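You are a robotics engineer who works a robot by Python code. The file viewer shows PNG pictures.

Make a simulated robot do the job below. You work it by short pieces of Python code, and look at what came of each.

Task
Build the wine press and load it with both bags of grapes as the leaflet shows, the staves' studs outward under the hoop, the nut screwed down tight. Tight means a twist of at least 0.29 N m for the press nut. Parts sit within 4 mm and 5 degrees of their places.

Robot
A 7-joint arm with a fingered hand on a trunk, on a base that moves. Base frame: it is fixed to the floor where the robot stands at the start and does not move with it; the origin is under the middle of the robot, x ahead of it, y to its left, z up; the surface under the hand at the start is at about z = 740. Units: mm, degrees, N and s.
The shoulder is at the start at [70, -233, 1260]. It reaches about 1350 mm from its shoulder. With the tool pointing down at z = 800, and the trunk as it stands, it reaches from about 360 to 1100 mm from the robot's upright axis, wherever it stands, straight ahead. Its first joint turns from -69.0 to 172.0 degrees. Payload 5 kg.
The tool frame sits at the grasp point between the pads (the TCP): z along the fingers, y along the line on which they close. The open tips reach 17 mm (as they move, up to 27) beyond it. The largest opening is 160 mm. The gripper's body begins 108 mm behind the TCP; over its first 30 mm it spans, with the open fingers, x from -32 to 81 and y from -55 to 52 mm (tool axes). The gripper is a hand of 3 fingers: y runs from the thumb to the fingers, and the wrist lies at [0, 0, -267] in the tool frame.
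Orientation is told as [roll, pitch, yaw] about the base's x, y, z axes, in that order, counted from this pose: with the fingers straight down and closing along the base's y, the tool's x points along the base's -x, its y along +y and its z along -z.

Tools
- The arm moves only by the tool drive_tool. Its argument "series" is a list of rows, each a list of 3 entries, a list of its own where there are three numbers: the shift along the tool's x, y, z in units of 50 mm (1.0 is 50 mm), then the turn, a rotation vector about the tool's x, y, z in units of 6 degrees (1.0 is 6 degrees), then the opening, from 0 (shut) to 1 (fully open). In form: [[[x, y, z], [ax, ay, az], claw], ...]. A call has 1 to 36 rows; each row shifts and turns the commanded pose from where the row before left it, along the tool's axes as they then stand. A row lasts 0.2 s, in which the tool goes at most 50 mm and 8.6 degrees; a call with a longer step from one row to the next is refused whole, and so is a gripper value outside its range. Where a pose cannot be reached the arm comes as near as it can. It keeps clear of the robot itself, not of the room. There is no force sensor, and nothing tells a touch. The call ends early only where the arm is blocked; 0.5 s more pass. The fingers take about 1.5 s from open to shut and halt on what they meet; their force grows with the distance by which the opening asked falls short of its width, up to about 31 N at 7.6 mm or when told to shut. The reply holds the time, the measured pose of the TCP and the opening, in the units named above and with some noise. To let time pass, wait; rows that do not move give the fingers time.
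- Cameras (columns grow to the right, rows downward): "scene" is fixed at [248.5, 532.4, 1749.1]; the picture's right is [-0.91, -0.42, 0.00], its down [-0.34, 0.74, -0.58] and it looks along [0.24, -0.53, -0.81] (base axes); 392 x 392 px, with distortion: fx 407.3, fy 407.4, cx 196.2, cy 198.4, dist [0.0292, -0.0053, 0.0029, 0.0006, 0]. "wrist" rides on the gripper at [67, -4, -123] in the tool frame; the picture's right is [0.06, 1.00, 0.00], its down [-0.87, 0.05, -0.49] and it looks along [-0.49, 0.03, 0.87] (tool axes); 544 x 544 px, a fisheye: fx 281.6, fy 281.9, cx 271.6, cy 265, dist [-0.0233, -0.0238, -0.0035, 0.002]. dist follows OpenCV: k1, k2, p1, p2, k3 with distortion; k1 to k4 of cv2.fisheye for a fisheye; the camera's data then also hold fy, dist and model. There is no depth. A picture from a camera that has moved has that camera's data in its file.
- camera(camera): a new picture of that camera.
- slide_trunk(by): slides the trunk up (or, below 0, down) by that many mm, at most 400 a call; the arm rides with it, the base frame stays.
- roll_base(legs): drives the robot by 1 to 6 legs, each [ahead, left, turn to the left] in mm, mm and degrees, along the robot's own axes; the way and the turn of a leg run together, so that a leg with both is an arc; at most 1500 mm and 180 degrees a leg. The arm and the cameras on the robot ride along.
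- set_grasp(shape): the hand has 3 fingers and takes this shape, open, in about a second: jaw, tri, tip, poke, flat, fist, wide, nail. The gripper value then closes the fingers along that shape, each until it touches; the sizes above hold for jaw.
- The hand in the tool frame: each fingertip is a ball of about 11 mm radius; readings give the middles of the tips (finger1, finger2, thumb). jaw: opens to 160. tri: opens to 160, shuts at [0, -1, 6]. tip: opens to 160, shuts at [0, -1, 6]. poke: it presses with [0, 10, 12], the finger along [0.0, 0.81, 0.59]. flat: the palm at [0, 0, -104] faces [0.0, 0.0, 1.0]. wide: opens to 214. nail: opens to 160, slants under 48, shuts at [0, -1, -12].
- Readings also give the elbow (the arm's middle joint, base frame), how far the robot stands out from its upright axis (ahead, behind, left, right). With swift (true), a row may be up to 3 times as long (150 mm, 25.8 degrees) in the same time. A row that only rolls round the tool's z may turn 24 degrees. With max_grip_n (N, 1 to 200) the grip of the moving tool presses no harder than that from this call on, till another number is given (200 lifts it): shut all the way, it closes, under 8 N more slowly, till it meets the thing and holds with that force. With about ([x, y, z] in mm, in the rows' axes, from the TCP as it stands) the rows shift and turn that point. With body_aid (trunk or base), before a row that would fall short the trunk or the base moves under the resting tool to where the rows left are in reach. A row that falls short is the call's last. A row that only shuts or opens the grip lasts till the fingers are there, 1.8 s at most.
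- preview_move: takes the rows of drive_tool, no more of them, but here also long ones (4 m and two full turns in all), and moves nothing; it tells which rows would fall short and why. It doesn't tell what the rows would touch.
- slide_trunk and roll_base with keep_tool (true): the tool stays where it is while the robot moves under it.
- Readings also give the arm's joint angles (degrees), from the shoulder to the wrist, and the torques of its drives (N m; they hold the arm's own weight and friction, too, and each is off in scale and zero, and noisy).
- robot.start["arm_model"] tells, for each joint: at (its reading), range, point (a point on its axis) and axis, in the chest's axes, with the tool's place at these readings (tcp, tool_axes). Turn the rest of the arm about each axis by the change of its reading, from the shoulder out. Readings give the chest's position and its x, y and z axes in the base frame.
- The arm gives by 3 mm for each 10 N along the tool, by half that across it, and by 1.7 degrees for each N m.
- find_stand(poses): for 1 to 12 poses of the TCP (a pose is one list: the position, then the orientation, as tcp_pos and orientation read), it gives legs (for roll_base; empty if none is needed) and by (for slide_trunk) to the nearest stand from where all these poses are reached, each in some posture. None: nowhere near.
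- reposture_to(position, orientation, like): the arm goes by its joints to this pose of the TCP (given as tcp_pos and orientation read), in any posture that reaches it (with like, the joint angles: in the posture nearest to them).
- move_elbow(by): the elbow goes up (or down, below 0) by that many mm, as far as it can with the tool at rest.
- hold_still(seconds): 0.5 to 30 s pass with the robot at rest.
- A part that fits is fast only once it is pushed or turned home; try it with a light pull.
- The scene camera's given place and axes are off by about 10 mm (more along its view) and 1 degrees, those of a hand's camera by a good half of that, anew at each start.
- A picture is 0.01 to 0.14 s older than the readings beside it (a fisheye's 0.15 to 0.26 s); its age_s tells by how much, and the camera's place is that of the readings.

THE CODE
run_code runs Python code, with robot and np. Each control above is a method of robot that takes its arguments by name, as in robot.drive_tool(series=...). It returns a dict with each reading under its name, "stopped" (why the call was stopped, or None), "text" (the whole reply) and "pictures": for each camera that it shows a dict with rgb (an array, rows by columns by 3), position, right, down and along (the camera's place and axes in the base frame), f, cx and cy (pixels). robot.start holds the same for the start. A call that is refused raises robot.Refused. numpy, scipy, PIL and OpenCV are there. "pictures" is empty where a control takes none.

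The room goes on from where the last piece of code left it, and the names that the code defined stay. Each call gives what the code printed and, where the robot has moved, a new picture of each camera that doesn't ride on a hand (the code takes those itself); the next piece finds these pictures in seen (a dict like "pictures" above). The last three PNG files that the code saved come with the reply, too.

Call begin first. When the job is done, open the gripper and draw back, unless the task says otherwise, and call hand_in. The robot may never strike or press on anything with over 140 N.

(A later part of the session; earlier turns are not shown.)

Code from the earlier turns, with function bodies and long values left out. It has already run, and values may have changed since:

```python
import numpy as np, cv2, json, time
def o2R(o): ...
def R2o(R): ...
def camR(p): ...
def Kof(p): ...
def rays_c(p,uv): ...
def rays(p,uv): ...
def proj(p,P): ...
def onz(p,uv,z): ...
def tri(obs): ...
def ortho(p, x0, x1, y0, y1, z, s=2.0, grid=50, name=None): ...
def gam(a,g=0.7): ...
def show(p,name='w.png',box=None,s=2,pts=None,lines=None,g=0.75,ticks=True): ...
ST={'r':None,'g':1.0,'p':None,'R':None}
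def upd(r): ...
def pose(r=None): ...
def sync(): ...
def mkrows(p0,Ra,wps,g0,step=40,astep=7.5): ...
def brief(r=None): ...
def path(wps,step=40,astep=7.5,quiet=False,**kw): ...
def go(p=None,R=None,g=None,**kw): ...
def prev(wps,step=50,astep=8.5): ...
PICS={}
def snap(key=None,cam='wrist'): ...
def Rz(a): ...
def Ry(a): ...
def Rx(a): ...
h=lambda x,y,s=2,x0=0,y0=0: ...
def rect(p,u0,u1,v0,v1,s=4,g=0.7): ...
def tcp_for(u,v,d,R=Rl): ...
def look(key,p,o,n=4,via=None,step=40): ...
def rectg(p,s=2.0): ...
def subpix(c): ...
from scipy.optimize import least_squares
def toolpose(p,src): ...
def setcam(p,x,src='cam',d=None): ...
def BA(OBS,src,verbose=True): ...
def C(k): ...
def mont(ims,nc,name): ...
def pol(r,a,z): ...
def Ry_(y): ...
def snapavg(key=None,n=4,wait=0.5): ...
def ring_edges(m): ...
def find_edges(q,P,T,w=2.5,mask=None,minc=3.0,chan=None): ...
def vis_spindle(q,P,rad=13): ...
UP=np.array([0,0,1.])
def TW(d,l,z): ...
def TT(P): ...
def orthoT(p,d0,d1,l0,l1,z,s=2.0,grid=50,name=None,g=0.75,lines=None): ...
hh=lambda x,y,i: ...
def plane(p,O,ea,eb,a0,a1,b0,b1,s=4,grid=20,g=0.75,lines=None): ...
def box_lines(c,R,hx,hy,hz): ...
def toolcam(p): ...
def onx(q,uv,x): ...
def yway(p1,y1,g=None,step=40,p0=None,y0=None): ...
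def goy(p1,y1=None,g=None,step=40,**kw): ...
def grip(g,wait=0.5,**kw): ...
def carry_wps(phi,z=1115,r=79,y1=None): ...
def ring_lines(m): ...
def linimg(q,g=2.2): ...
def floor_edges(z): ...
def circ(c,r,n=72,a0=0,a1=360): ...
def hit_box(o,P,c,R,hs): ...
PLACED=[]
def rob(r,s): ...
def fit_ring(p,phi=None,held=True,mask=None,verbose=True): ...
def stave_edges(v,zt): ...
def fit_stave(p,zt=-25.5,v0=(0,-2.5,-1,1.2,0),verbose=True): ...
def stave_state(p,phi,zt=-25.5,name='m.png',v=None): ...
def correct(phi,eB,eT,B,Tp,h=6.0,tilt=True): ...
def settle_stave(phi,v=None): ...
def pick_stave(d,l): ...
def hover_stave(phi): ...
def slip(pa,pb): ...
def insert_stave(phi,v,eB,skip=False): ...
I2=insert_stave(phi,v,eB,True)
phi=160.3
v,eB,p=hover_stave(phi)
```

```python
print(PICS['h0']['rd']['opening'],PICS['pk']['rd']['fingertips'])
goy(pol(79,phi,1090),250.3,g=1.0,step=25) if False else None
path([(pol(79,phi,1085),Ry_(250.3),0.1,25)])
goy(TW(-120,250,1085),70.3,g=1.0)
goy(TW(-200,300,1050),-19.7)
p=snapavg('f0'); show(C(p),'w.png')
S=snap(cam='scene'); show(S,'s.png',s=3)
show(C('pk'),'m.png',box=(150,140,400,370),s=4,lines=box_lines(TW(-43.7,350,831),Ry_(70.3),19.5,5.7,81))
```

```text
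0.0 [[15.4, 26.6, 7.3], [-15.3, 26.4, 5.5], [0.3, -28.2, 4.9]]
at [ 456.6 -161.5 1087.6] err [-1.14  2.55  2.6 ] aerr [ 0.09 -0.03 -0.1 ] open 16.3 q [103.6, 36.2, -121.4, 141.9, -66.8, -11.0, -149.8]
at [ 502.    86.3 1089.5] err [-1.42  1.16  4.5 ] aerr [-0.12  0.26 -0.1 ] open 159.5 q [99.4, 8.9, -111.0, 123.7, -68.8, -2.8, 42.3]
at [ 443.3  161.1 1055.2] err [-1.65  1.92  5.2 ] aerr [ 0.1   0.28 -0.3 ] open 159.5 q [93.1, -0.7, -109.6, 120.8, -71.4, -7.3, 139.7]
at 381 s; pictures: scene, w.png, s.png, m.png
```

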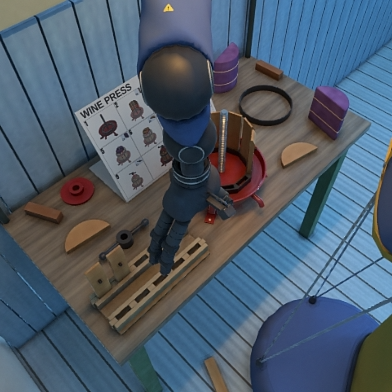

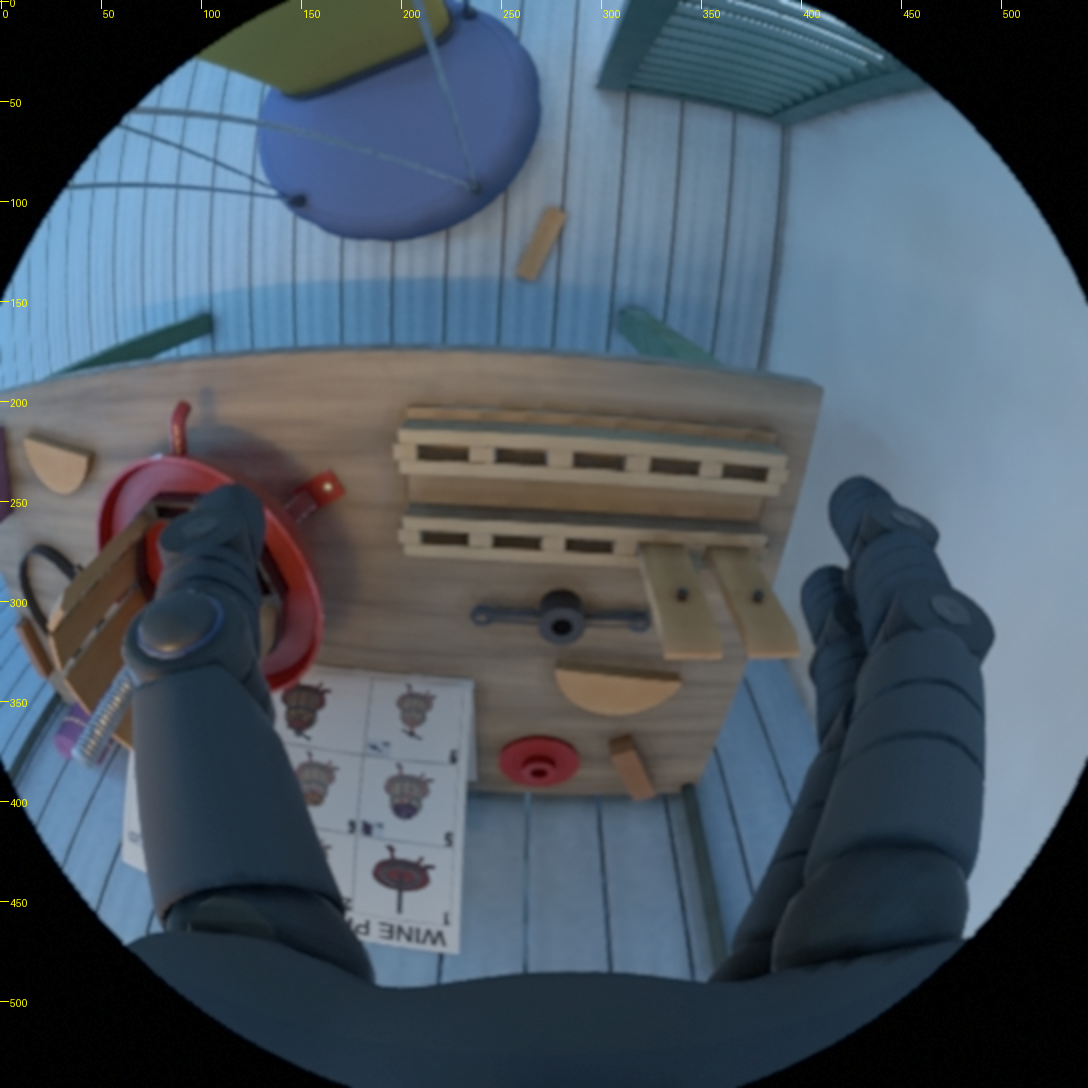

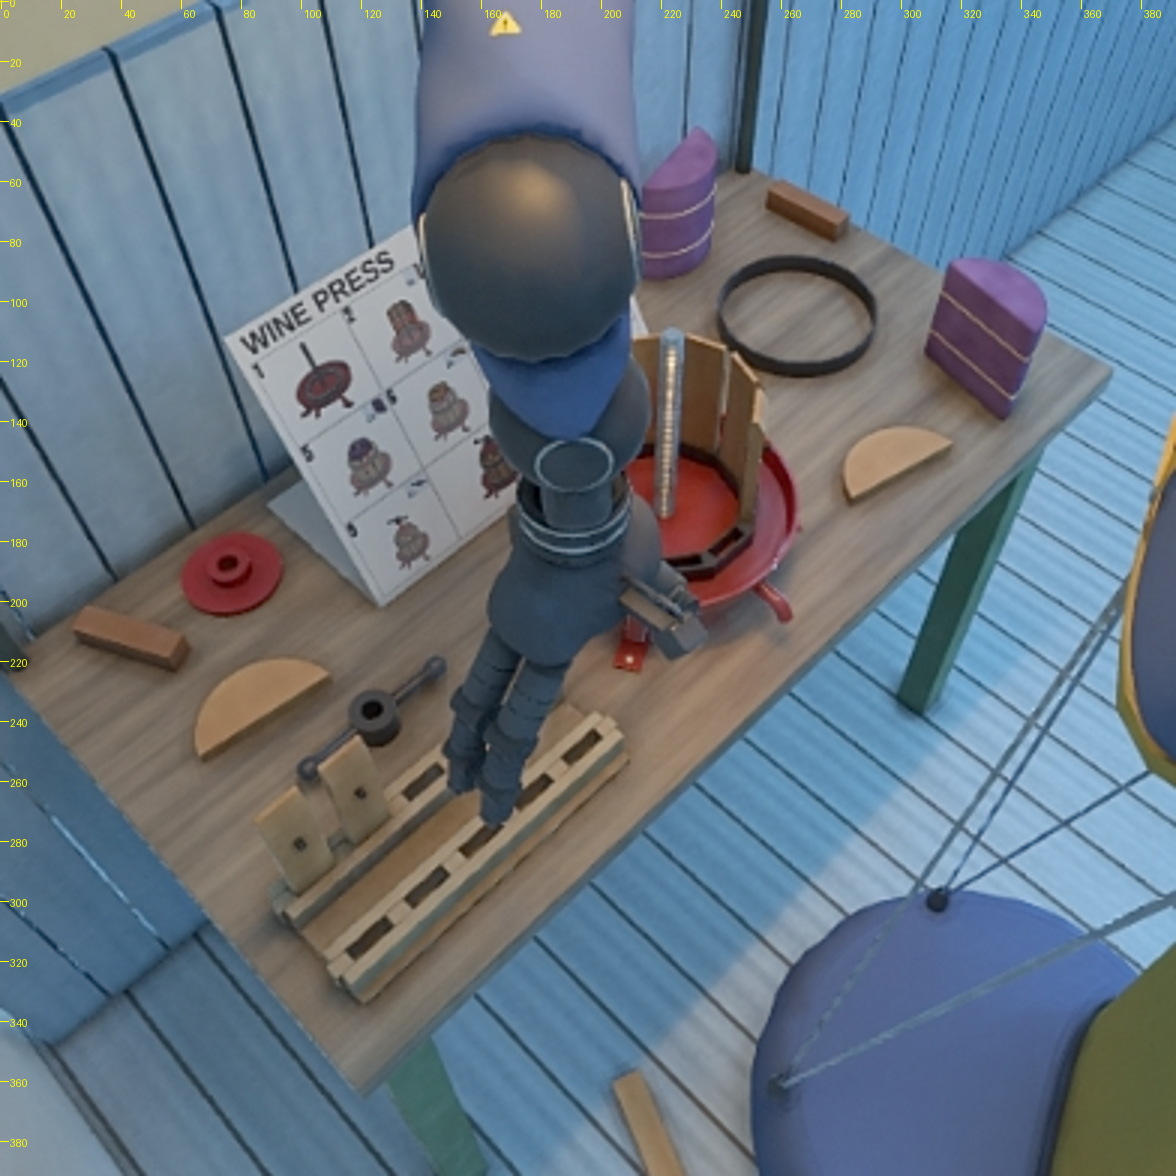

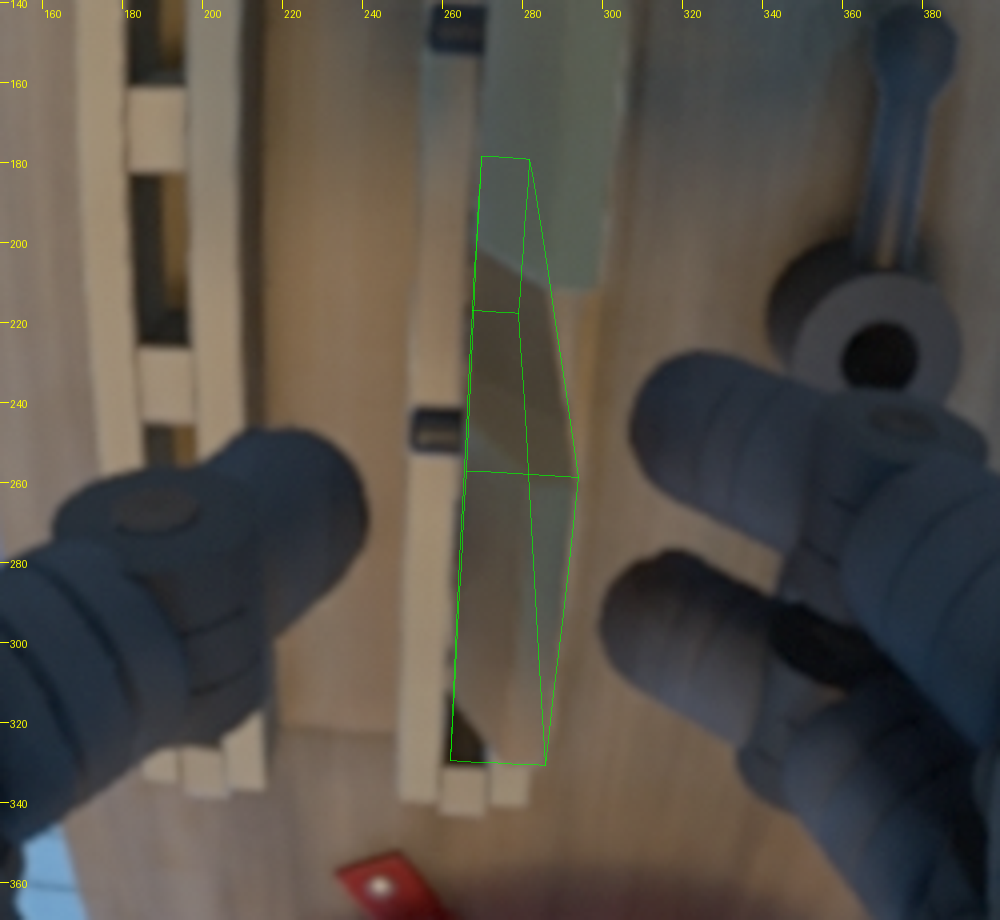

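```python
print('floor stave',onz(C('f0'),[h(545,208),h(565,213),h(535,281),h(517,276)],12))
d,l=-43.5,410.6
path(yway(TW(d,l,1000),250.3,0.2,40)+[(TW(d,l,950),None,None,40),(TW(d,l,884),None,None,16)],quiet=True); ST['yaw']=250.3
p=snapavg('pk',2); I1=show(C(p),None,box=(200,140,350,370),s=4,lines=box_lines(TW(d,l,831),Ry_(70.3),19.5,5.7,81))
grip(14/160,max_grip_n=200); grip(9/160); grip(4.5/160)
p=snapavg('pk2',2); I2=show(p,None,box=(200,140,350,370),s=4)
mont([I1,I2],2,'m.png')
```

```text
floor stave [[287.06 211.44  12.  ]
 [308.1  246.77  12.  ]
 [431.05 149.11  12.  ]
 [410.47 117.26  12.  ]]
open 14.3 [[14.4, 18.5, 7.0], [-15.1, 18.7, 6.9], [-0.3, -19.0, 4.4]] None
open 10.8 [[14.6, 14.4, 6.0], [-15.3, 14.5, 5.4], [-0.2, -15.9, 3.7]] None
open 10.5 [[14.6, 14.4, 6.0], [-15.3, 14.6, 4.9], [0.4, -15.5, 3.7]] None
at 397 s; pictures: scene, m.png
```

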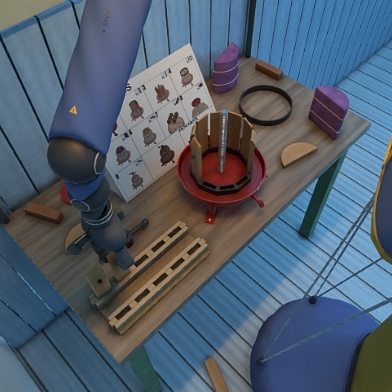

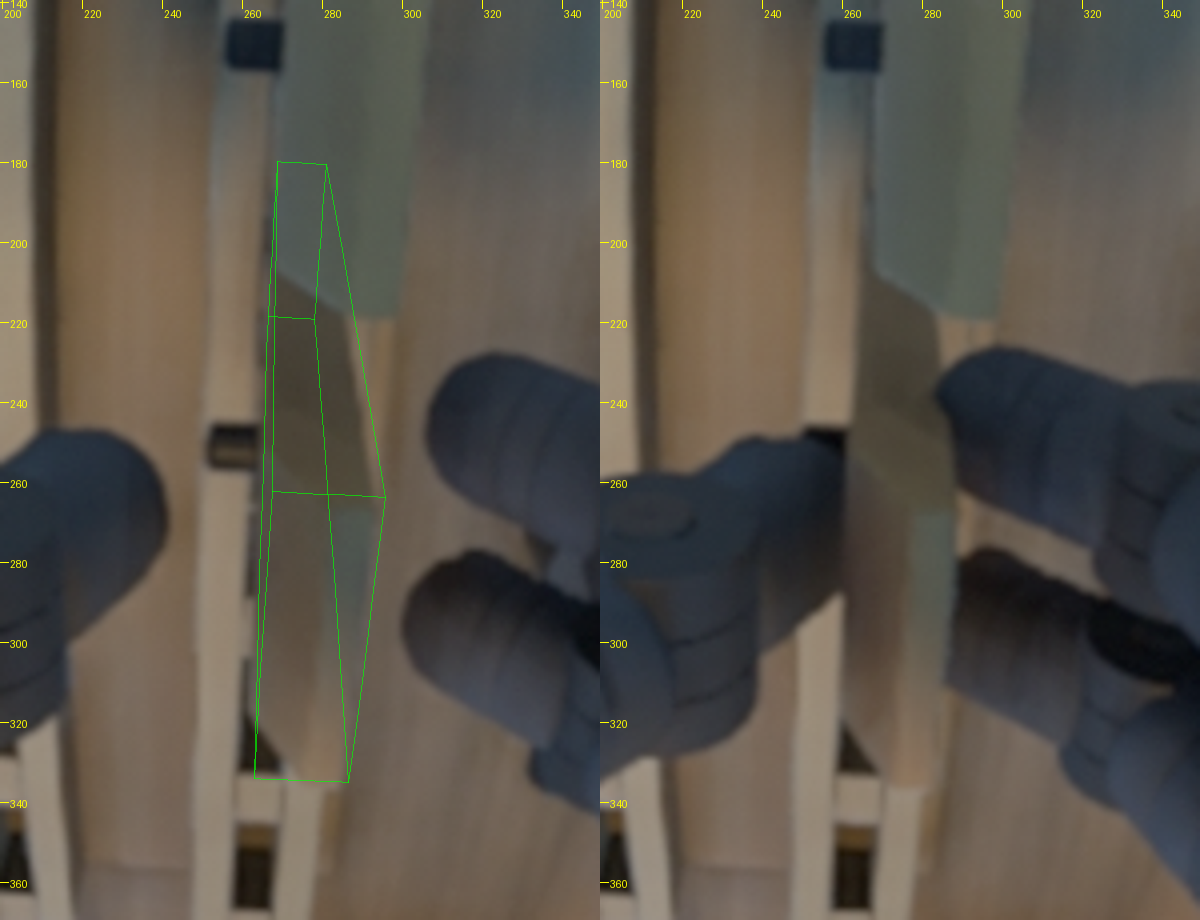

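```python
ref=PICS['pk2']
for z in (900,925):
    go(TW(d,l,z),step=6,quiet=True); p=snapavg('t',2); print(z,slip(ref,p),ST['r']['opening'],ST['r']['fingertips'])
for i in range(3):
    p=snapavg('t',2,wait=3); print(slip(ref,p),ST['r']['opening'],ST['r']['fingertips'])
fit_stave(p,zt=-26.5,v0=(-1,-2,-1,0,0))
show(p,'w.png',box=(200,140,350,370),s=4)
```

```text
900 [ 0.19 -0.94  0.89] 10.5 [[14.6, 14.4, 6.0], [-15.3, 14.6, 4.9], [0.4, -15.5, 3.7]]
925 [-0.96 -8.83  0.76] 10.5 [[14.6, 14.4, 6.0], [-15.3, 14.6, 4.9], [0.4, -15.5, 3.7]]
[ 1.16 -1.27  0.77] 10.5 [[14.6, 14.4, 6.0], [-15.3, 14.6, 4.9], [0.4, -15.5, 3.7]]
[ 1.11 -1.13  0.78] 10.5 [[14.6, 14.4, 6.0], [-15.3, 14.6, 4.9], [0.4, -15.5, 3.7]]
[ 1.1  -1.4   0.78] 10.5 [[14.6, 14.4, 6.0], [-15.3, 14.6, 4.9], [0.4, -15.5, 3.7]]
stave xb,yb,xt,yt,yaw [ 2.47 -1.61 -1.38  0.36 -0.29] res [(11, 0.12), (9, -0.35), (3, -0.04), (2, -0.01), (19, -0.01)]
at 409 s; pictures: scene, w.png
```

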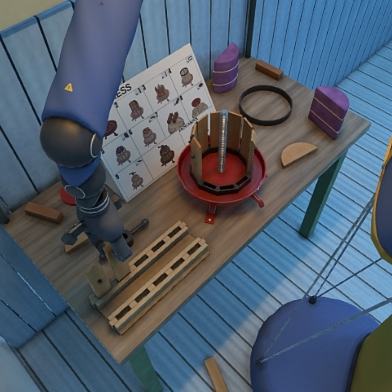

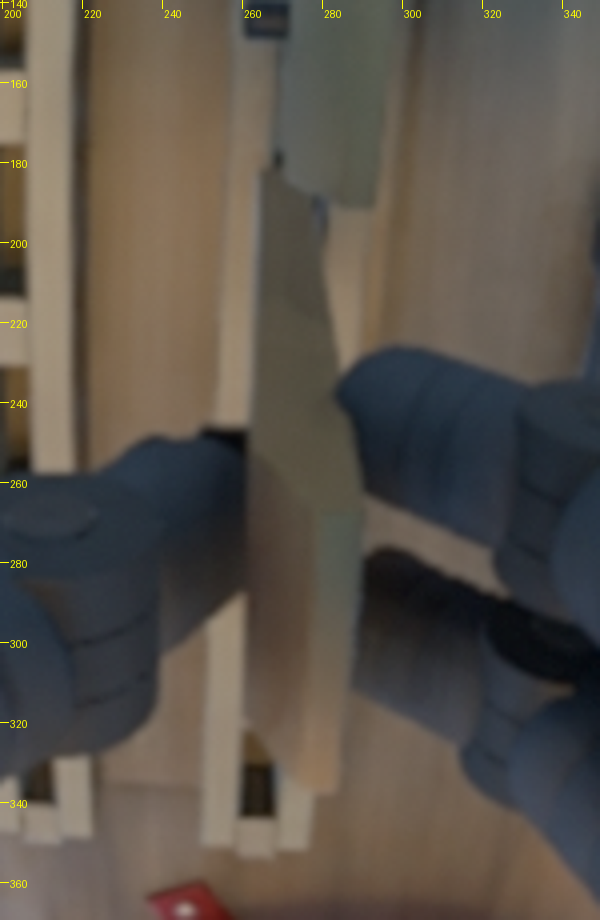

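```python
def held(lo=8,hi=13):
    o=ST['r']['opening']; assert lo<o<hi,('opening',o,ST['r']['fingertips'])
def hover_stave(phi):
    y1=phi+90
    if y1>255: y1-=360
    w,y1=carry_wps(phi,z=1122,y1=y1)
    w=[(a[0],a[1],None,20) for a in w]
    for seg in (w[:1],w[1:2],w[2:]):
        if seg: path(seg,quiet=True,astep=5); held(); print(ST['r']['opening'],ST['r']['fingertips'])
    ST['yaw']=y1
    go(pol(76.5,phi,1015),step=20,quiet=True); held()
    p=snapavg('h0'); va=fit_stave(p,v0=(-1,-2.5,0,0.5,0))
    go(pol(76.5,phi,984),step=15,quiet=True)
    p=snapavg('i0'); vb=fit_stave(p,v0=va); v=(va+vb)/2
    if abs(va[0]-vb[0])>0.8: v[0]=va[0]
    v,eB,eT,B,Tp=stave_state(p,phi,v=v)
    assert abs(eB[0])<8 and abs(eB[1])<8 and 6<eB[2]<26 and abs(v[0])<5 and abs(v[1])<8
    correct(phi,eB,eT,B,Tp,7)
    return settle_stave(phi,v)
phi=160.3
v,eB,p=hover_stave(phi)
mont([show(PICS['h0'],None,box=(250,150,300,227),s=9),show(p,None,box=(250,150,300,227),s=9)],2,'w.png'); brief()
```

```text
10.5 [[14.6, 14.4, 6.0], [-15.3, 14.6, 4.9], [0.4, -15.5, 3.7]]
10.3 [[14.7, 13.6, 5.8], [-14.4, 13.5, 6.5], [0.4, -15.5, 3.7]]
10.3 [[14.7, 13.6, 5.8], [-14.4, 13.5, 6.5], [0.4, -15.5, 3.7]]
stave xb,yb,xt,yt,yaw [ 0.4  -4.26 -1.13  0.85 -0.91] res [(10, 0.34), (12, -0.26), (4, -0.11), (3, -0.03), (18, 0.02)]
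stave xb,yb,xt,yt,yaw [ 3.1  -4.86 -1.18  0.66 -0.62] res [(7, 0.69), (12, -0.13), (4, -0.01), (3, -0.02), (18, 0.01)]
foot rad,tan,h [ 2.97 -1.5  20.06] top [  -1.94    0.76 1011.96] yaw 0.8 true-cmd [-1.1   0.93  2.46]
foot rad,tan,h [-0.49 -0.91  6.23] top [ -0.87  -1.19 998.23] yaw 0.36 true-cmd [0.02 1.73 1.84]
foot rad,tan,h [-0.58 -0.24  2.86] top [ -0.91  -0.33 994.85] yaw 0.39 true-cmd [0.41 1.49 1.69]
foot rad,tan,h [-0.6   0.61  3.08] top [ -0.91   0.29 995.08] yaw 0.44 true-cmd [0.68 0.89 1.77]
foot rad,tan,h [0.1  0.35 3.22] top [ -0.17   0.1  995.21] yaw 0.42 true-cmd [0.35 0.7  1.99]
t 426.7 pos [456.5, -161.7, 970.3] ori [1.8, -0.6, -110.2] open 9.9 q [91.0, 33.3, -126.0, 134.3, -64.3, -24.8, -154.2] stopped None
at 427 s; pictures: scene, m.png, w.png
```

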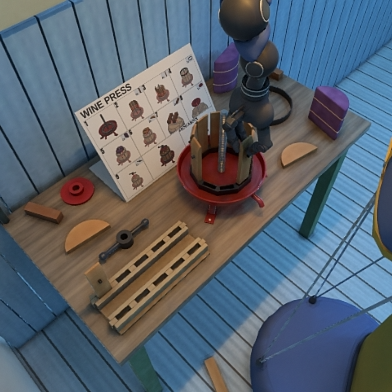

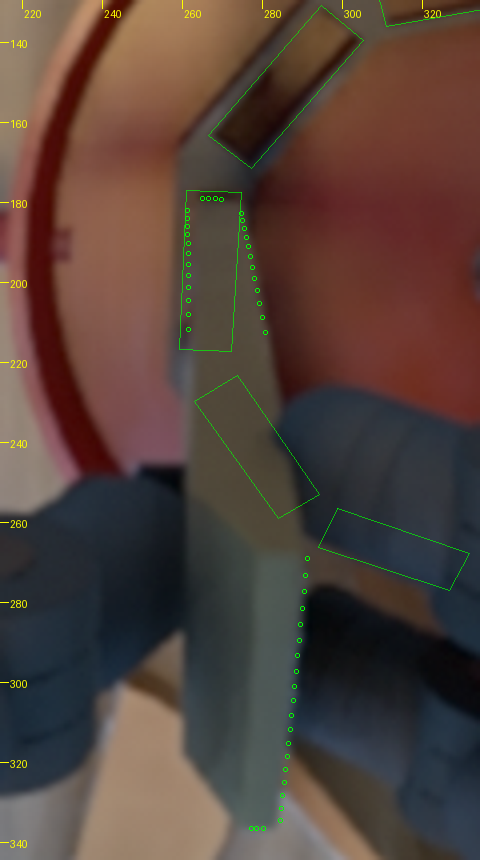

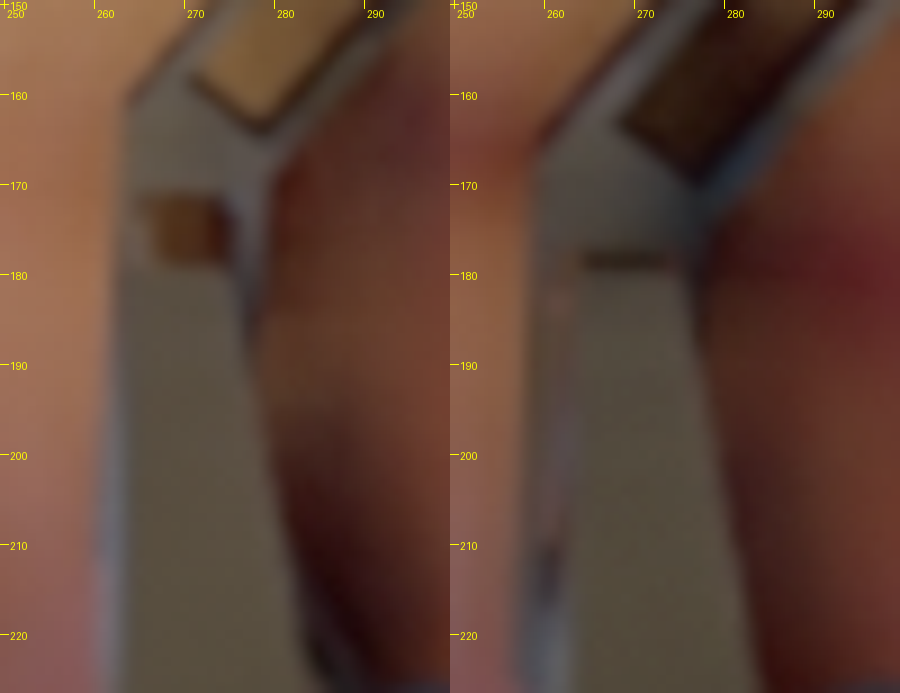

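```python
L=linimg(p)
for rows in ((177,179),(181,184),(186,190),(195,199),(205,209)):
    print(rows,np.round(L[rows[0]:rows[1],256:284].sum(-1).mean(0)).astype(int))
print(np.arange(256,284))
Pm,_,E=stave_edges(v,-25.5); print(proj(toolcam(p),Pm[E==0])[-3:],proj(toolcam(p),Pm[E==1])[-3:])
go(ST['p']+0.8*(pol(1,phi,0)-pol(0,phi,0)),quiet=True)
p=snapavg('i1'); v,eB,eT,B,Tp=stave_state(p,phi,v=v)
show(p,'w.png',box=(250,160,290,200),s=18)
```

```text
(177, 179) [194 172 130  90  72  66  63  58  44  29  25  24  21  19  18  16  17  17  19  15  11   9   6   6   7  10  14  17]
(181, 184) [219 190 129  88  78  85  82  75  67  62  58  58  59  62  65  66  66  66  62  43  20   8   8  13  16  18  20  22]
(186, 190) [228 191 117  73  71  78  75  76  80  81  81  79  79  79  79  80  81  81  84  78  54  25  19  25  28  29  30  33]
(195, 199) [204 164 103  76  76  83  88  89  84  77  76  78  78  78  77  79  79  80  80  83  87  82  60  40  30  28  29  29]
(205, 209) [177 134  92  81  89  89  74  74  80  78  78  77  77  79  78  78  78  79  79  81  82  83  84  75  50  24  15  18]
[256 257 258 259 260 261 262 263 264 265 266 267 268 269 270 271 272 273 274 275 276 277 278 279 280 281 282 283]
[[261.48 186.09]
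 [261.46 184.08]
 [261.45 182.2 ]] [[275.6  186.73]
 [275.17 184.7 ]
 [274.77 182.8 ]]
foot rad,tan,h [0.88 0.13 3.62] top [  0.59  -0.07 995.61] yaw 0.34 true-cmd [0.44 0.86 2.39]
at 428 s; pictures: scene, m.png, w.png
```

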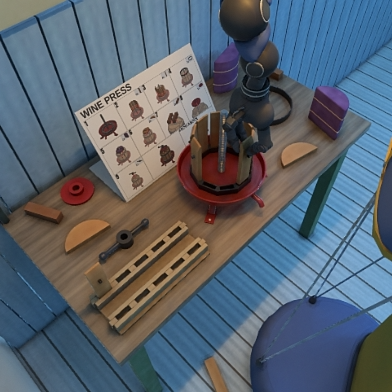

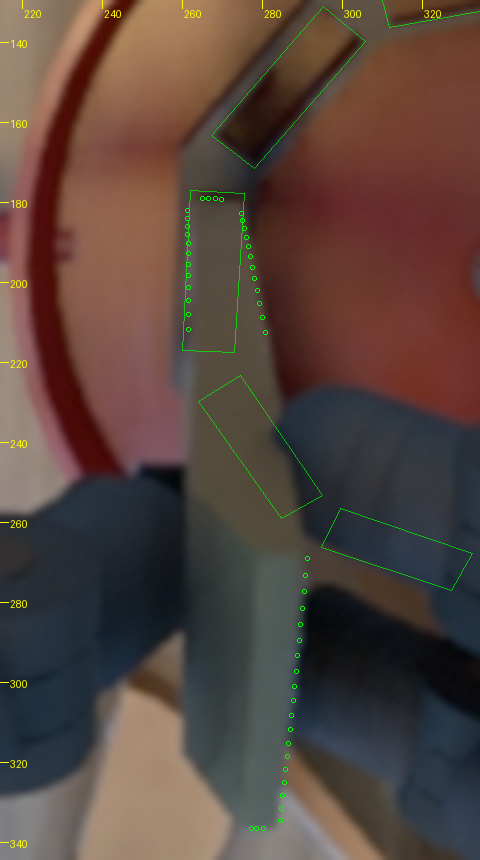

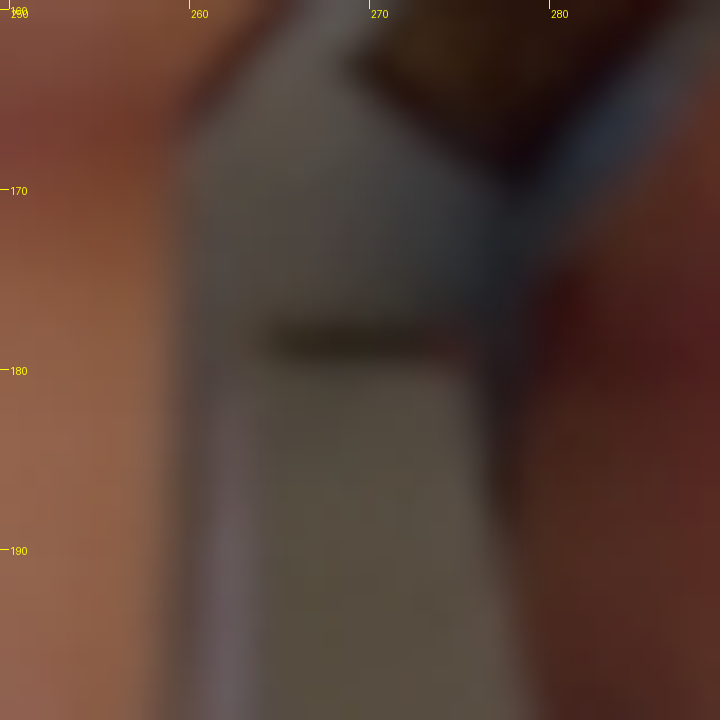

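```python
v[1]+=0.6; STK=5.45
I2=insert_stave(phi,v,eB)
def pick_stave(d,l):
    p0=ST['p'].copy(); z=max(p0[2],1085)
    w=[([p0[0],p0[1],z],Ry_(ST['yaw']),None,25)]; mid=TW(d,l,z)
    w+=yway(mid,250.3,0.2,45,[p0[0],p0[1],z]); w+=[(TW(d,l,950),None,None,40),(TW(d,l,884),None,None,16)]
    path(w,quiet=True,astep=8.5); ST['yaw']=250.3
    grip(14/160,max_grip_n=200); grip(9/160); grip(4.5/160); held()
    go(TW(d,l,925),step=6,quiet=True); held(); p=snapavg('pk',2)
    return show(p,None,box=(200,140,350,370),s=3)
I1=pick_stave(-43.7,470.0)
mont([I2,I1],2,'w.png'); brief()
```

```text
foot rad,tan,h [ 0.47  0.11 -5.27] top [  0.82  -0.18 986.71] yaw 0.37 true-cmd [0.27 1.02 2.1 ]
   slip [-0.21  0.11  0.99] dtq [0.09 0.08 0.06 0.38]
foot rad,tan,h [  0.91  -0.45 -14.78] top [  1.24  -0.76 977.2 ] yaw 0.31 true-cmd [-0.27  1.74  1.33]
   slip [-0.32 -0.46  0.98] dtq [0.14 0.15 0.06 0.44]
foot rad,tan,h [  0.92   0.   -21.19] top [  1.44  -0.27 970.79] yaw 0.33 true-cmd [-1.09  1.86  2.54]
   slip [-0.19 -0.42  0.99] dtq [-0.21  0.34 -0.1   0.46]
open 24.5 [[14.9, 22.2, 5.8], [-14.7, 21.7, 5.5], [0.3, -23.3, 4.0]] None
ring d [ 0.63 -1.    0.66  0.01  0.02 -0.04] n 39 24 med 0.2
open 14.5 [[15.8, 16.0, 4.8], [-15.1, 15.7, 4.9], [0.4, -15.1, 2.7]] None
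open 13.0 [[15.1, 14.8, 4.9], [-15.2, 14.6, 5.1], [-0.5, -13.6, 3.0]] None
open 13.0 [[15.1, 14.8, 4.9], [-15.2, 14.6, 5.1], [-0.8, -12.0, 3.4]] None
Traceback (most recent call last):
  File "code57", line 12, in <module>
    I1=pick_stave(-43.7,470.0)
  File "code57", line 9, in pick_stave
    grip(14/160,max_grip_n=200); grip(9/160); grip(4.5/160); held()
                                                             ~~~~^^
  File "code55", line 3, in held
    o=ST['r']['opening']; assert lo<o<hi,('opening',o,ST['r']['fingertips'])
                                 ^^^^^^^
AssertionError: ('opening', 13.0, [[15.1, 14.8, 4.9], [-15.2, 14.6, 5.1], [-0.8, -12.0, 3.4]])
at 445 s; pictures: scene, m.png
```

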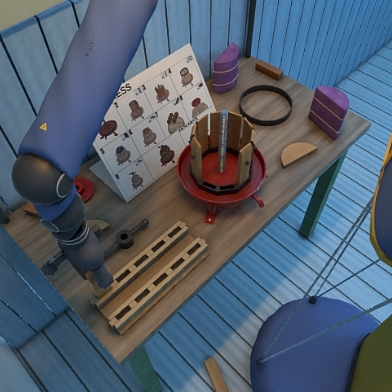

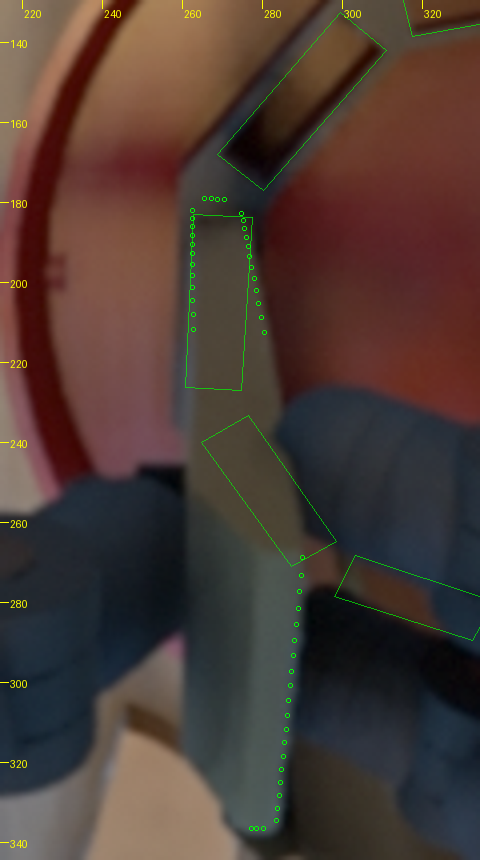

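```python
p=snapavg('pk2',2); print(ST['r']['opening'],ST['r']['fingertips'])
mont([I2,show(C(p),None,box=(200,140,350,370),s=3,lines=box_lines(TW(-43.7,470,831),Ry_(70.3),19.5,5.7,81)),show(C(p),None,box=(200,140,350,370),s=3)],3,'w.png')
```

```text
13.0 [[15.1, 14.8, 4.9], [-15.2, 14.6, 5.1], [-0.8, -12.0, 3.4]]
at 446 s; pictures: scene, w.png
```

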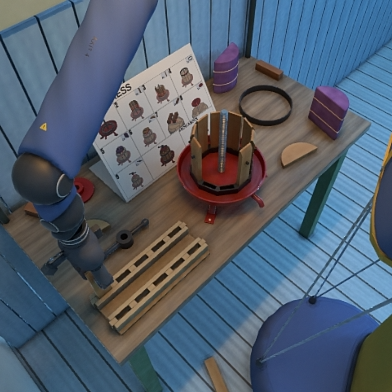

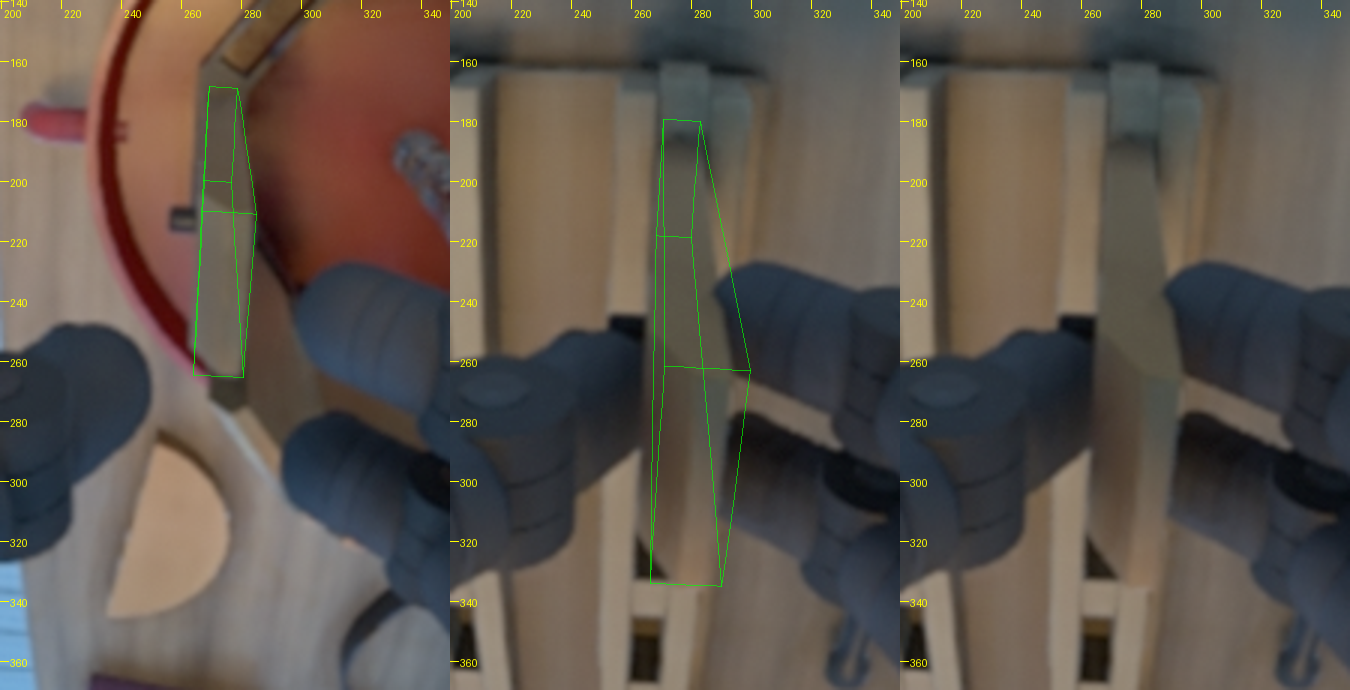

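```python
def held(lo=8,hi=14.5):
    o=ST['r']['opening']; assert lo<o<hi,('opening',o,ST['r']['fingertips'])
grip(8/160)
go(TW(-43.7,470,925),step=6,quiet=True); held(); p=snapavg('pk',2); print(ST['r']['opening'],ST['r']['fingertips'])
show(p,'w.png',box=(200,140,350,370),s=3)
```

```text
open 12.2 [[15.1, 14.8, 4.9], [-15.2, 14.6, 5.1], [-0.1, -14.3, 2.2]] None
11.9 [[15.4, 15.6, 5.9], [-15.2, 14.6, 5.1], [-0.1, -14.3, 2.2]]
at 449 s; pictures: scene, w.png
```

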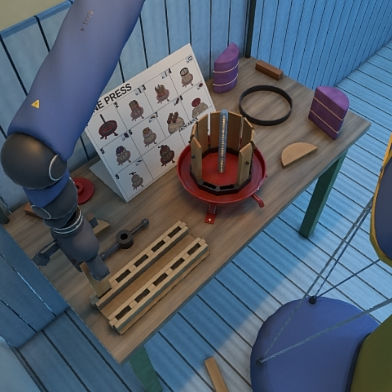

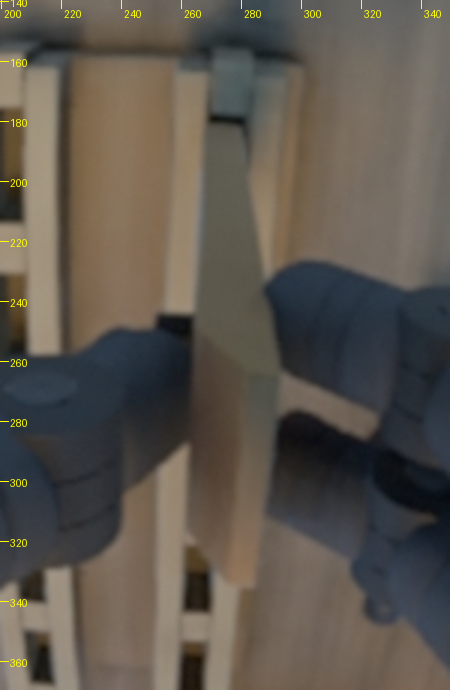

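```python
phi=124.3
v,eB,p=hover_stave(phi)
mont([show(PICS['h0'],None,box=(250,150,300,227),s=9),show(p,None,box=(250,150,300,227),s=9)],2,'w.png'); brief()
```

```text
11.9 [[14.9, 14.8, 5.1], [-15.2, 14.6, 5.1], [0.1, -13.8, 4.0]]
11.9 [[14.9, 14.8, 5.1], [-15.2, 14.6, 5.1], [0.1, -13.8, 4.0]]
11.4 [[14.8, 15.0, 6.3], [-15.1, 15.3, 5.6], [0.2, -14.2, 2.4]]
stave xb,yb,xt,yt,yaw [-0.53 -0.22 -0.57 -1.52 -1.96] res [(6, 0.45), (11, -0.38), (4, -0.01), (3, -0.06), (11, -0.09)]
stave xb,yb,xt,yt,yaw [ 0.01 -0.48 -2.54 -1.79  0.01] res [(4, 0.71), (10, -0.58), (1, -0.03), (3, 0.01), (17, 0.03)]
foot rad,tan,h [-0.09 -0.27 21.51] top [   1.42    1.07 1013.4 ] yaw 0.82 true-cmd [-0.91  2.2   3.91]
foot rad,tan,h [0.02 0.36 7.7 ] top [ -0.35   0.64 999.61] yaw 0.42 true-cmd [-1.24  1.62  4.6 ]
foot rad,tan,h [-0.62 -0.08  3.18] top [ -1.01   0.19 995.09] yaw 0.38 true-cmd [-0.74  1.18  4.78]
foot rad,tan,h [0.05 0.17 3.18] top [ -0.54   0.51 995.09] yaw 0.36 true-cmd [-0.94  1.04  4.96]
t 465.4 pos [487.9, -124.5, 969.2] ori [-0.7, -0.4, -146.3] open 11.3 q [90.2, 31.3, -122.7, 129.1, -63.4, -19.4, -120.7] stopped None
at 465 s; pictures: scene, m.png, w.png
```

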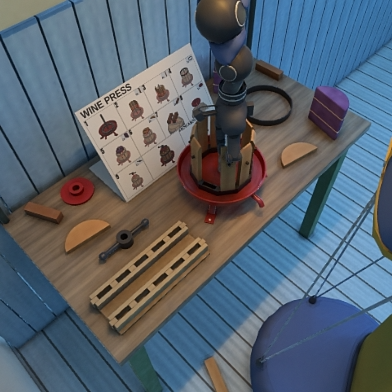

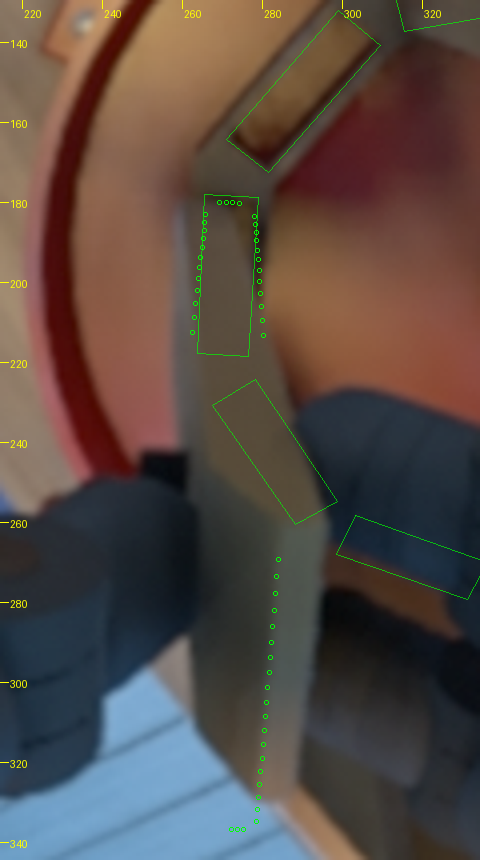

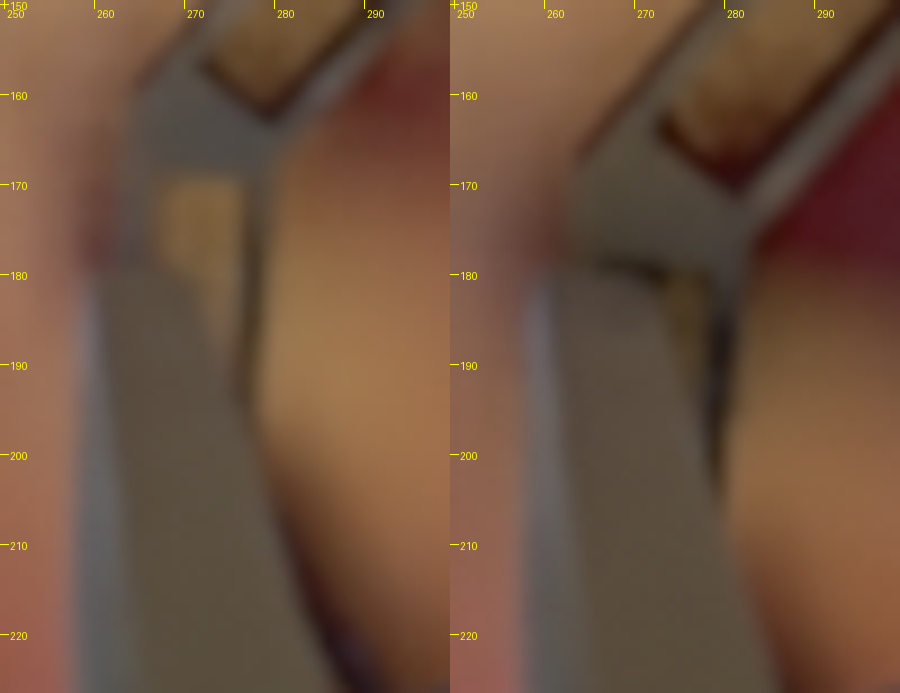

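```python
v=fit_stave(p,zt=-24,v0=(0,-6.5,1.5,3.8,0))
stave_state(p,phi,zt=-24,v=v)
mont([show(PICS[k],None,box=(240,230,310,345),s=8) for k in ('pk','h0','i1')],3,'w.png')
```

```text
stave xb,yb,xt,yt,yaw [-1.11 -6.69  1.57  2.75 -0.17] res [(12, 0.28), (10, -0.23), (4, -0.07), (3, -0.0), (18, -0.01)]
foot rad,tan,h [6.41 0.96 1.76] top [ -4.97  -2.56 993.52] yaw -0.44 true-cmd [-0.94  1.04  4.96]
at 465 s; pictures: m.png, w.png
```

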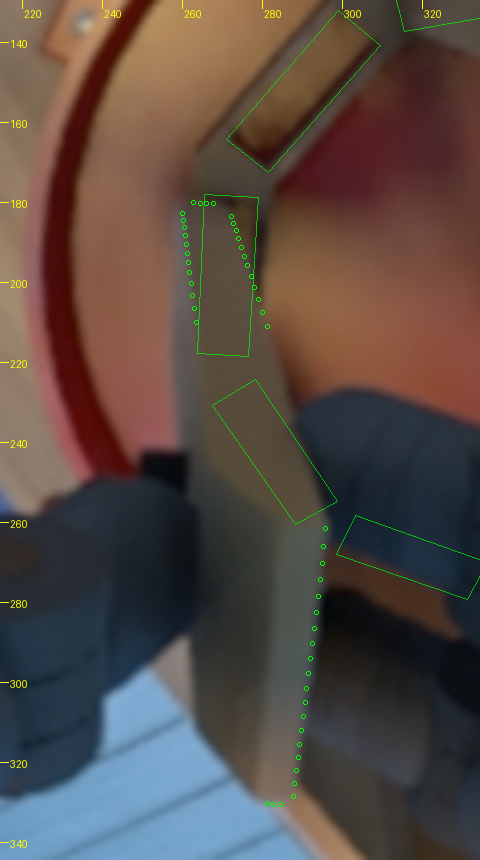

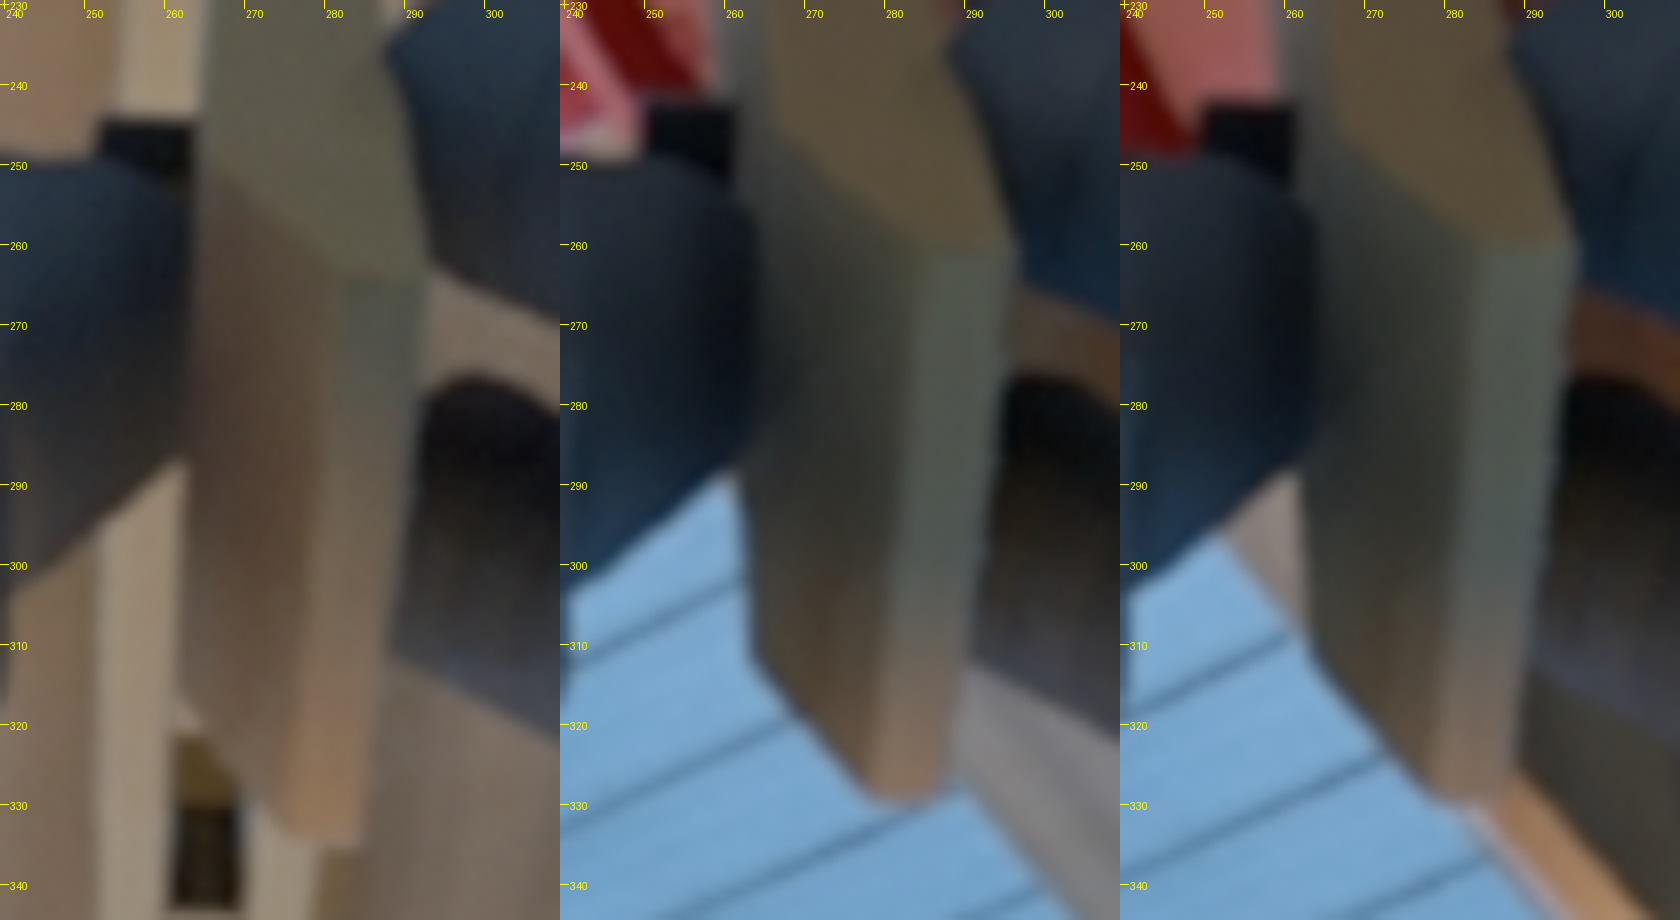

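```python
ZT=-22.5
import functools
_ss=stave_state
def stave_state(p,phi,zt=None,name='m.png',v=None): return _ss(p,phi,ZT if zt is None else zt,name,v)
go(ST['p']+5*UP,quiet=True)
p=snapavg('i0'); v=fit_stave(p,zt=ZT,v0=v)
v,eB,eT,B,Tp=stave_state(p,phi,v=v); correct(phi,eB,eT,B,Tp,6)
p=snapavg('i0'); v=fit_stave(p,zt=ZT,v0=v)
v,eB,p=settle_stave(phi,v)
show(p,'w.png',box=(250,160,290,200),s=18); brief()
```

```text
stave xb,yb,xt,yt,yaw [ 0.54 -5.17  0.12  2.52 -0.65] res [(12, 0.17), (10, -0.13), (4, -0.01), (2, -0.0), (18, -0.03)]
foot rad,tan,h [ 4.26 -1.12  4.46] top [ -4.97  -1.62 996.28] yaw 0.05 true-cmd [-0.35  1.07  4.21]
stave xb,yb,xt,yt,yaw [ 0.35 -7.02 13.15  2.29 -1.37] res [(10, 0.1), (7, -0.67), (4, 0.03), (2, 0.01), (14, -0.05)]
foot rad,tan,h [2.25 1.06 5.58] top [ -0.46 -12.6  997.65] yaw 0.86 true-cmd [-0.65  0.6   4.16]
foot rad,tan,h [0.11 2.2  2.91] top [  0.68   2.07 995.58] yaw -0.42 true-cmd [-2.74 -0.39  4.16]
foot rad,tan,h [ 1.41 -1.26  3.99] top [  1.86  -1.16 996.66] yaw -0.52 true-cmd [-2.22  1.54  5.13]
foot rad,tan,h [ 0.19 -0.42  2.12] top [  0.49  -0.47 994.79] yaw 0.05 true-cmd [-2.08  1.78  4.23]
t 471.7 pos [477.5, -128.9, 972.4] ori [3.5, 4.5, -146.8] open 11.4 q [89.7, 30.0, -124.1, 133.3, -65.4, -28.6, -114.5] stopped None
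at 472 s; pictures: scene, m.png, w.png
```

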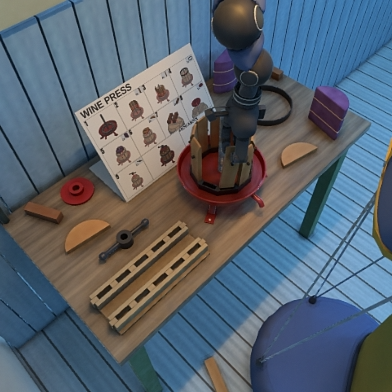

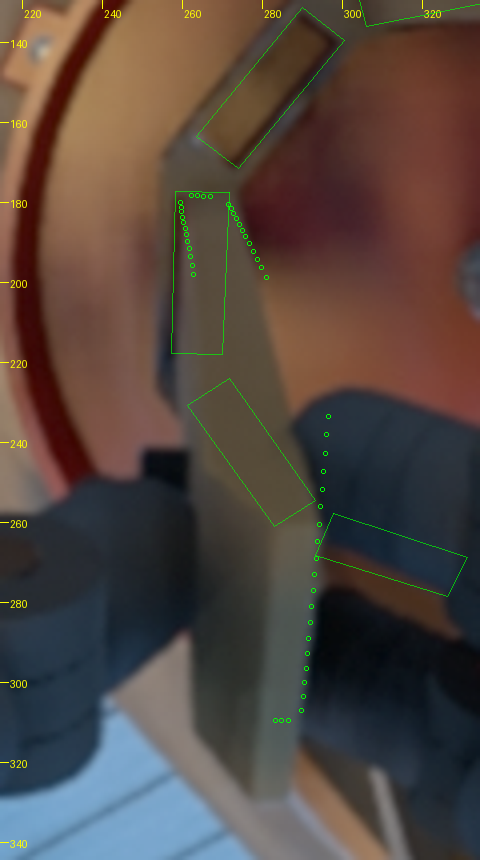

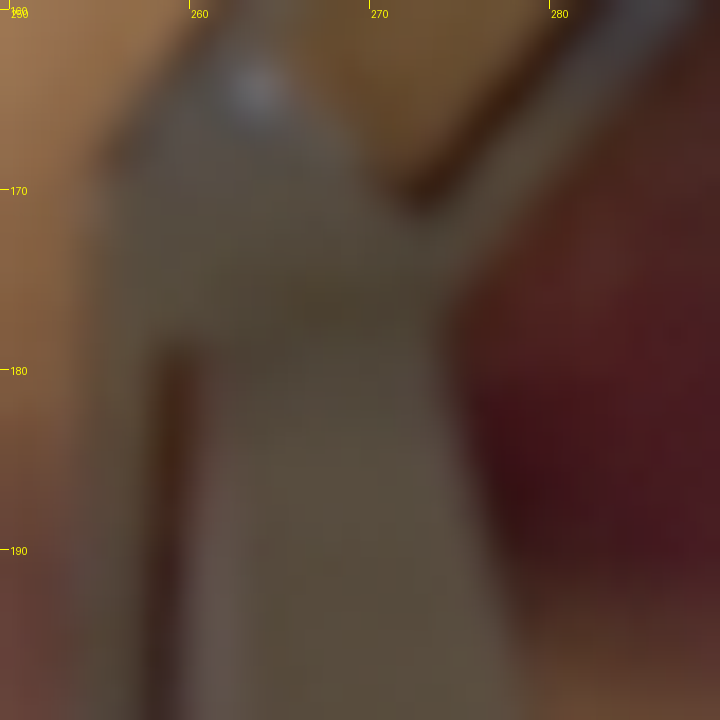

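```python
def fit_stave(p,zt=-25.5,v0=(0,-2.5,-1,1.2,0),verbose=True,ws=(2.5,1.5,1.5)):
    q=toolcam(p); L=linimg(q); v0=np.array(v0,float); v=v0.copy()
    for w in ws:
        P,T,E=stave_edges(v,zt); e,n,ok,g=find_edges(q,P,T,w,None,1.5,chan=L)
        f=lambda u:np.r_[rob(np.sum((proj(q,stave_edges(u,zt)[0])-e)*n,1)[ok],.4),(u-v0)*[.15,.05,.5,.1,.2]]
        s=least_squares(f,v); v=s.x
    r=np.sum((proj(q,stave_edges(v,zt)[0])-e)*n,1)
    if verbose: print('stave xb,yb,xt,yt,yaw',v,'res',[ (int((ok&(E==i)).sum()),round(float(np.median(r[ok&(E==i)])),2)) if (ok&(E==i)).any() else None for i in range(5)])
    return v
v=np.array([0.5,-5.2,0.1,2.5,-0.6])
v,eB,eT,B,Tp=stave_state(p,phi,v=v)
correct(phi,eB*0+[0,0,eB[2]],eT,B,Tp,14)
p=snapavg('i0'); v2=fit_stave(p,zt=ZT,v0=v); stave_state(p,phi,v=v2); brief()
mont([show(p,None,box=(245,155,295,225),s=10),show(p,None,box=(240,230,340,370),s=5)],2,'w.png')
```

```text
foot rad,tan,h [-1.63 -0.52  2.24] top [  0.52  12.54 993.78] yaw -0.72 true-cmd [-2.08  1.78  4.23]
stave xb,yb,xt,yt,yaw [ 0.46 -5.88  0.4   2.73 -0.72] res [(9, 0.34), (12, -0.37), (4, -0.01), (2, 0.33), (18, -0.05)]
foot rad,tan,h [-1.68 -0.38 13.16] top [  -3.37   -0.45 1005.28] yaw 0.17 true-cmd [-1.25  0.64  3.41]
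t 473.2 pos [487.9, -124.4, 984.2] ori [2.5, -0.1, -146.3] open 11.5 q [91.5, 29.1, -122.5, 130.8, -66.7, -20.3, -116.0] stopped None
at 473 s; pictures: scene, m.png, w.png
```

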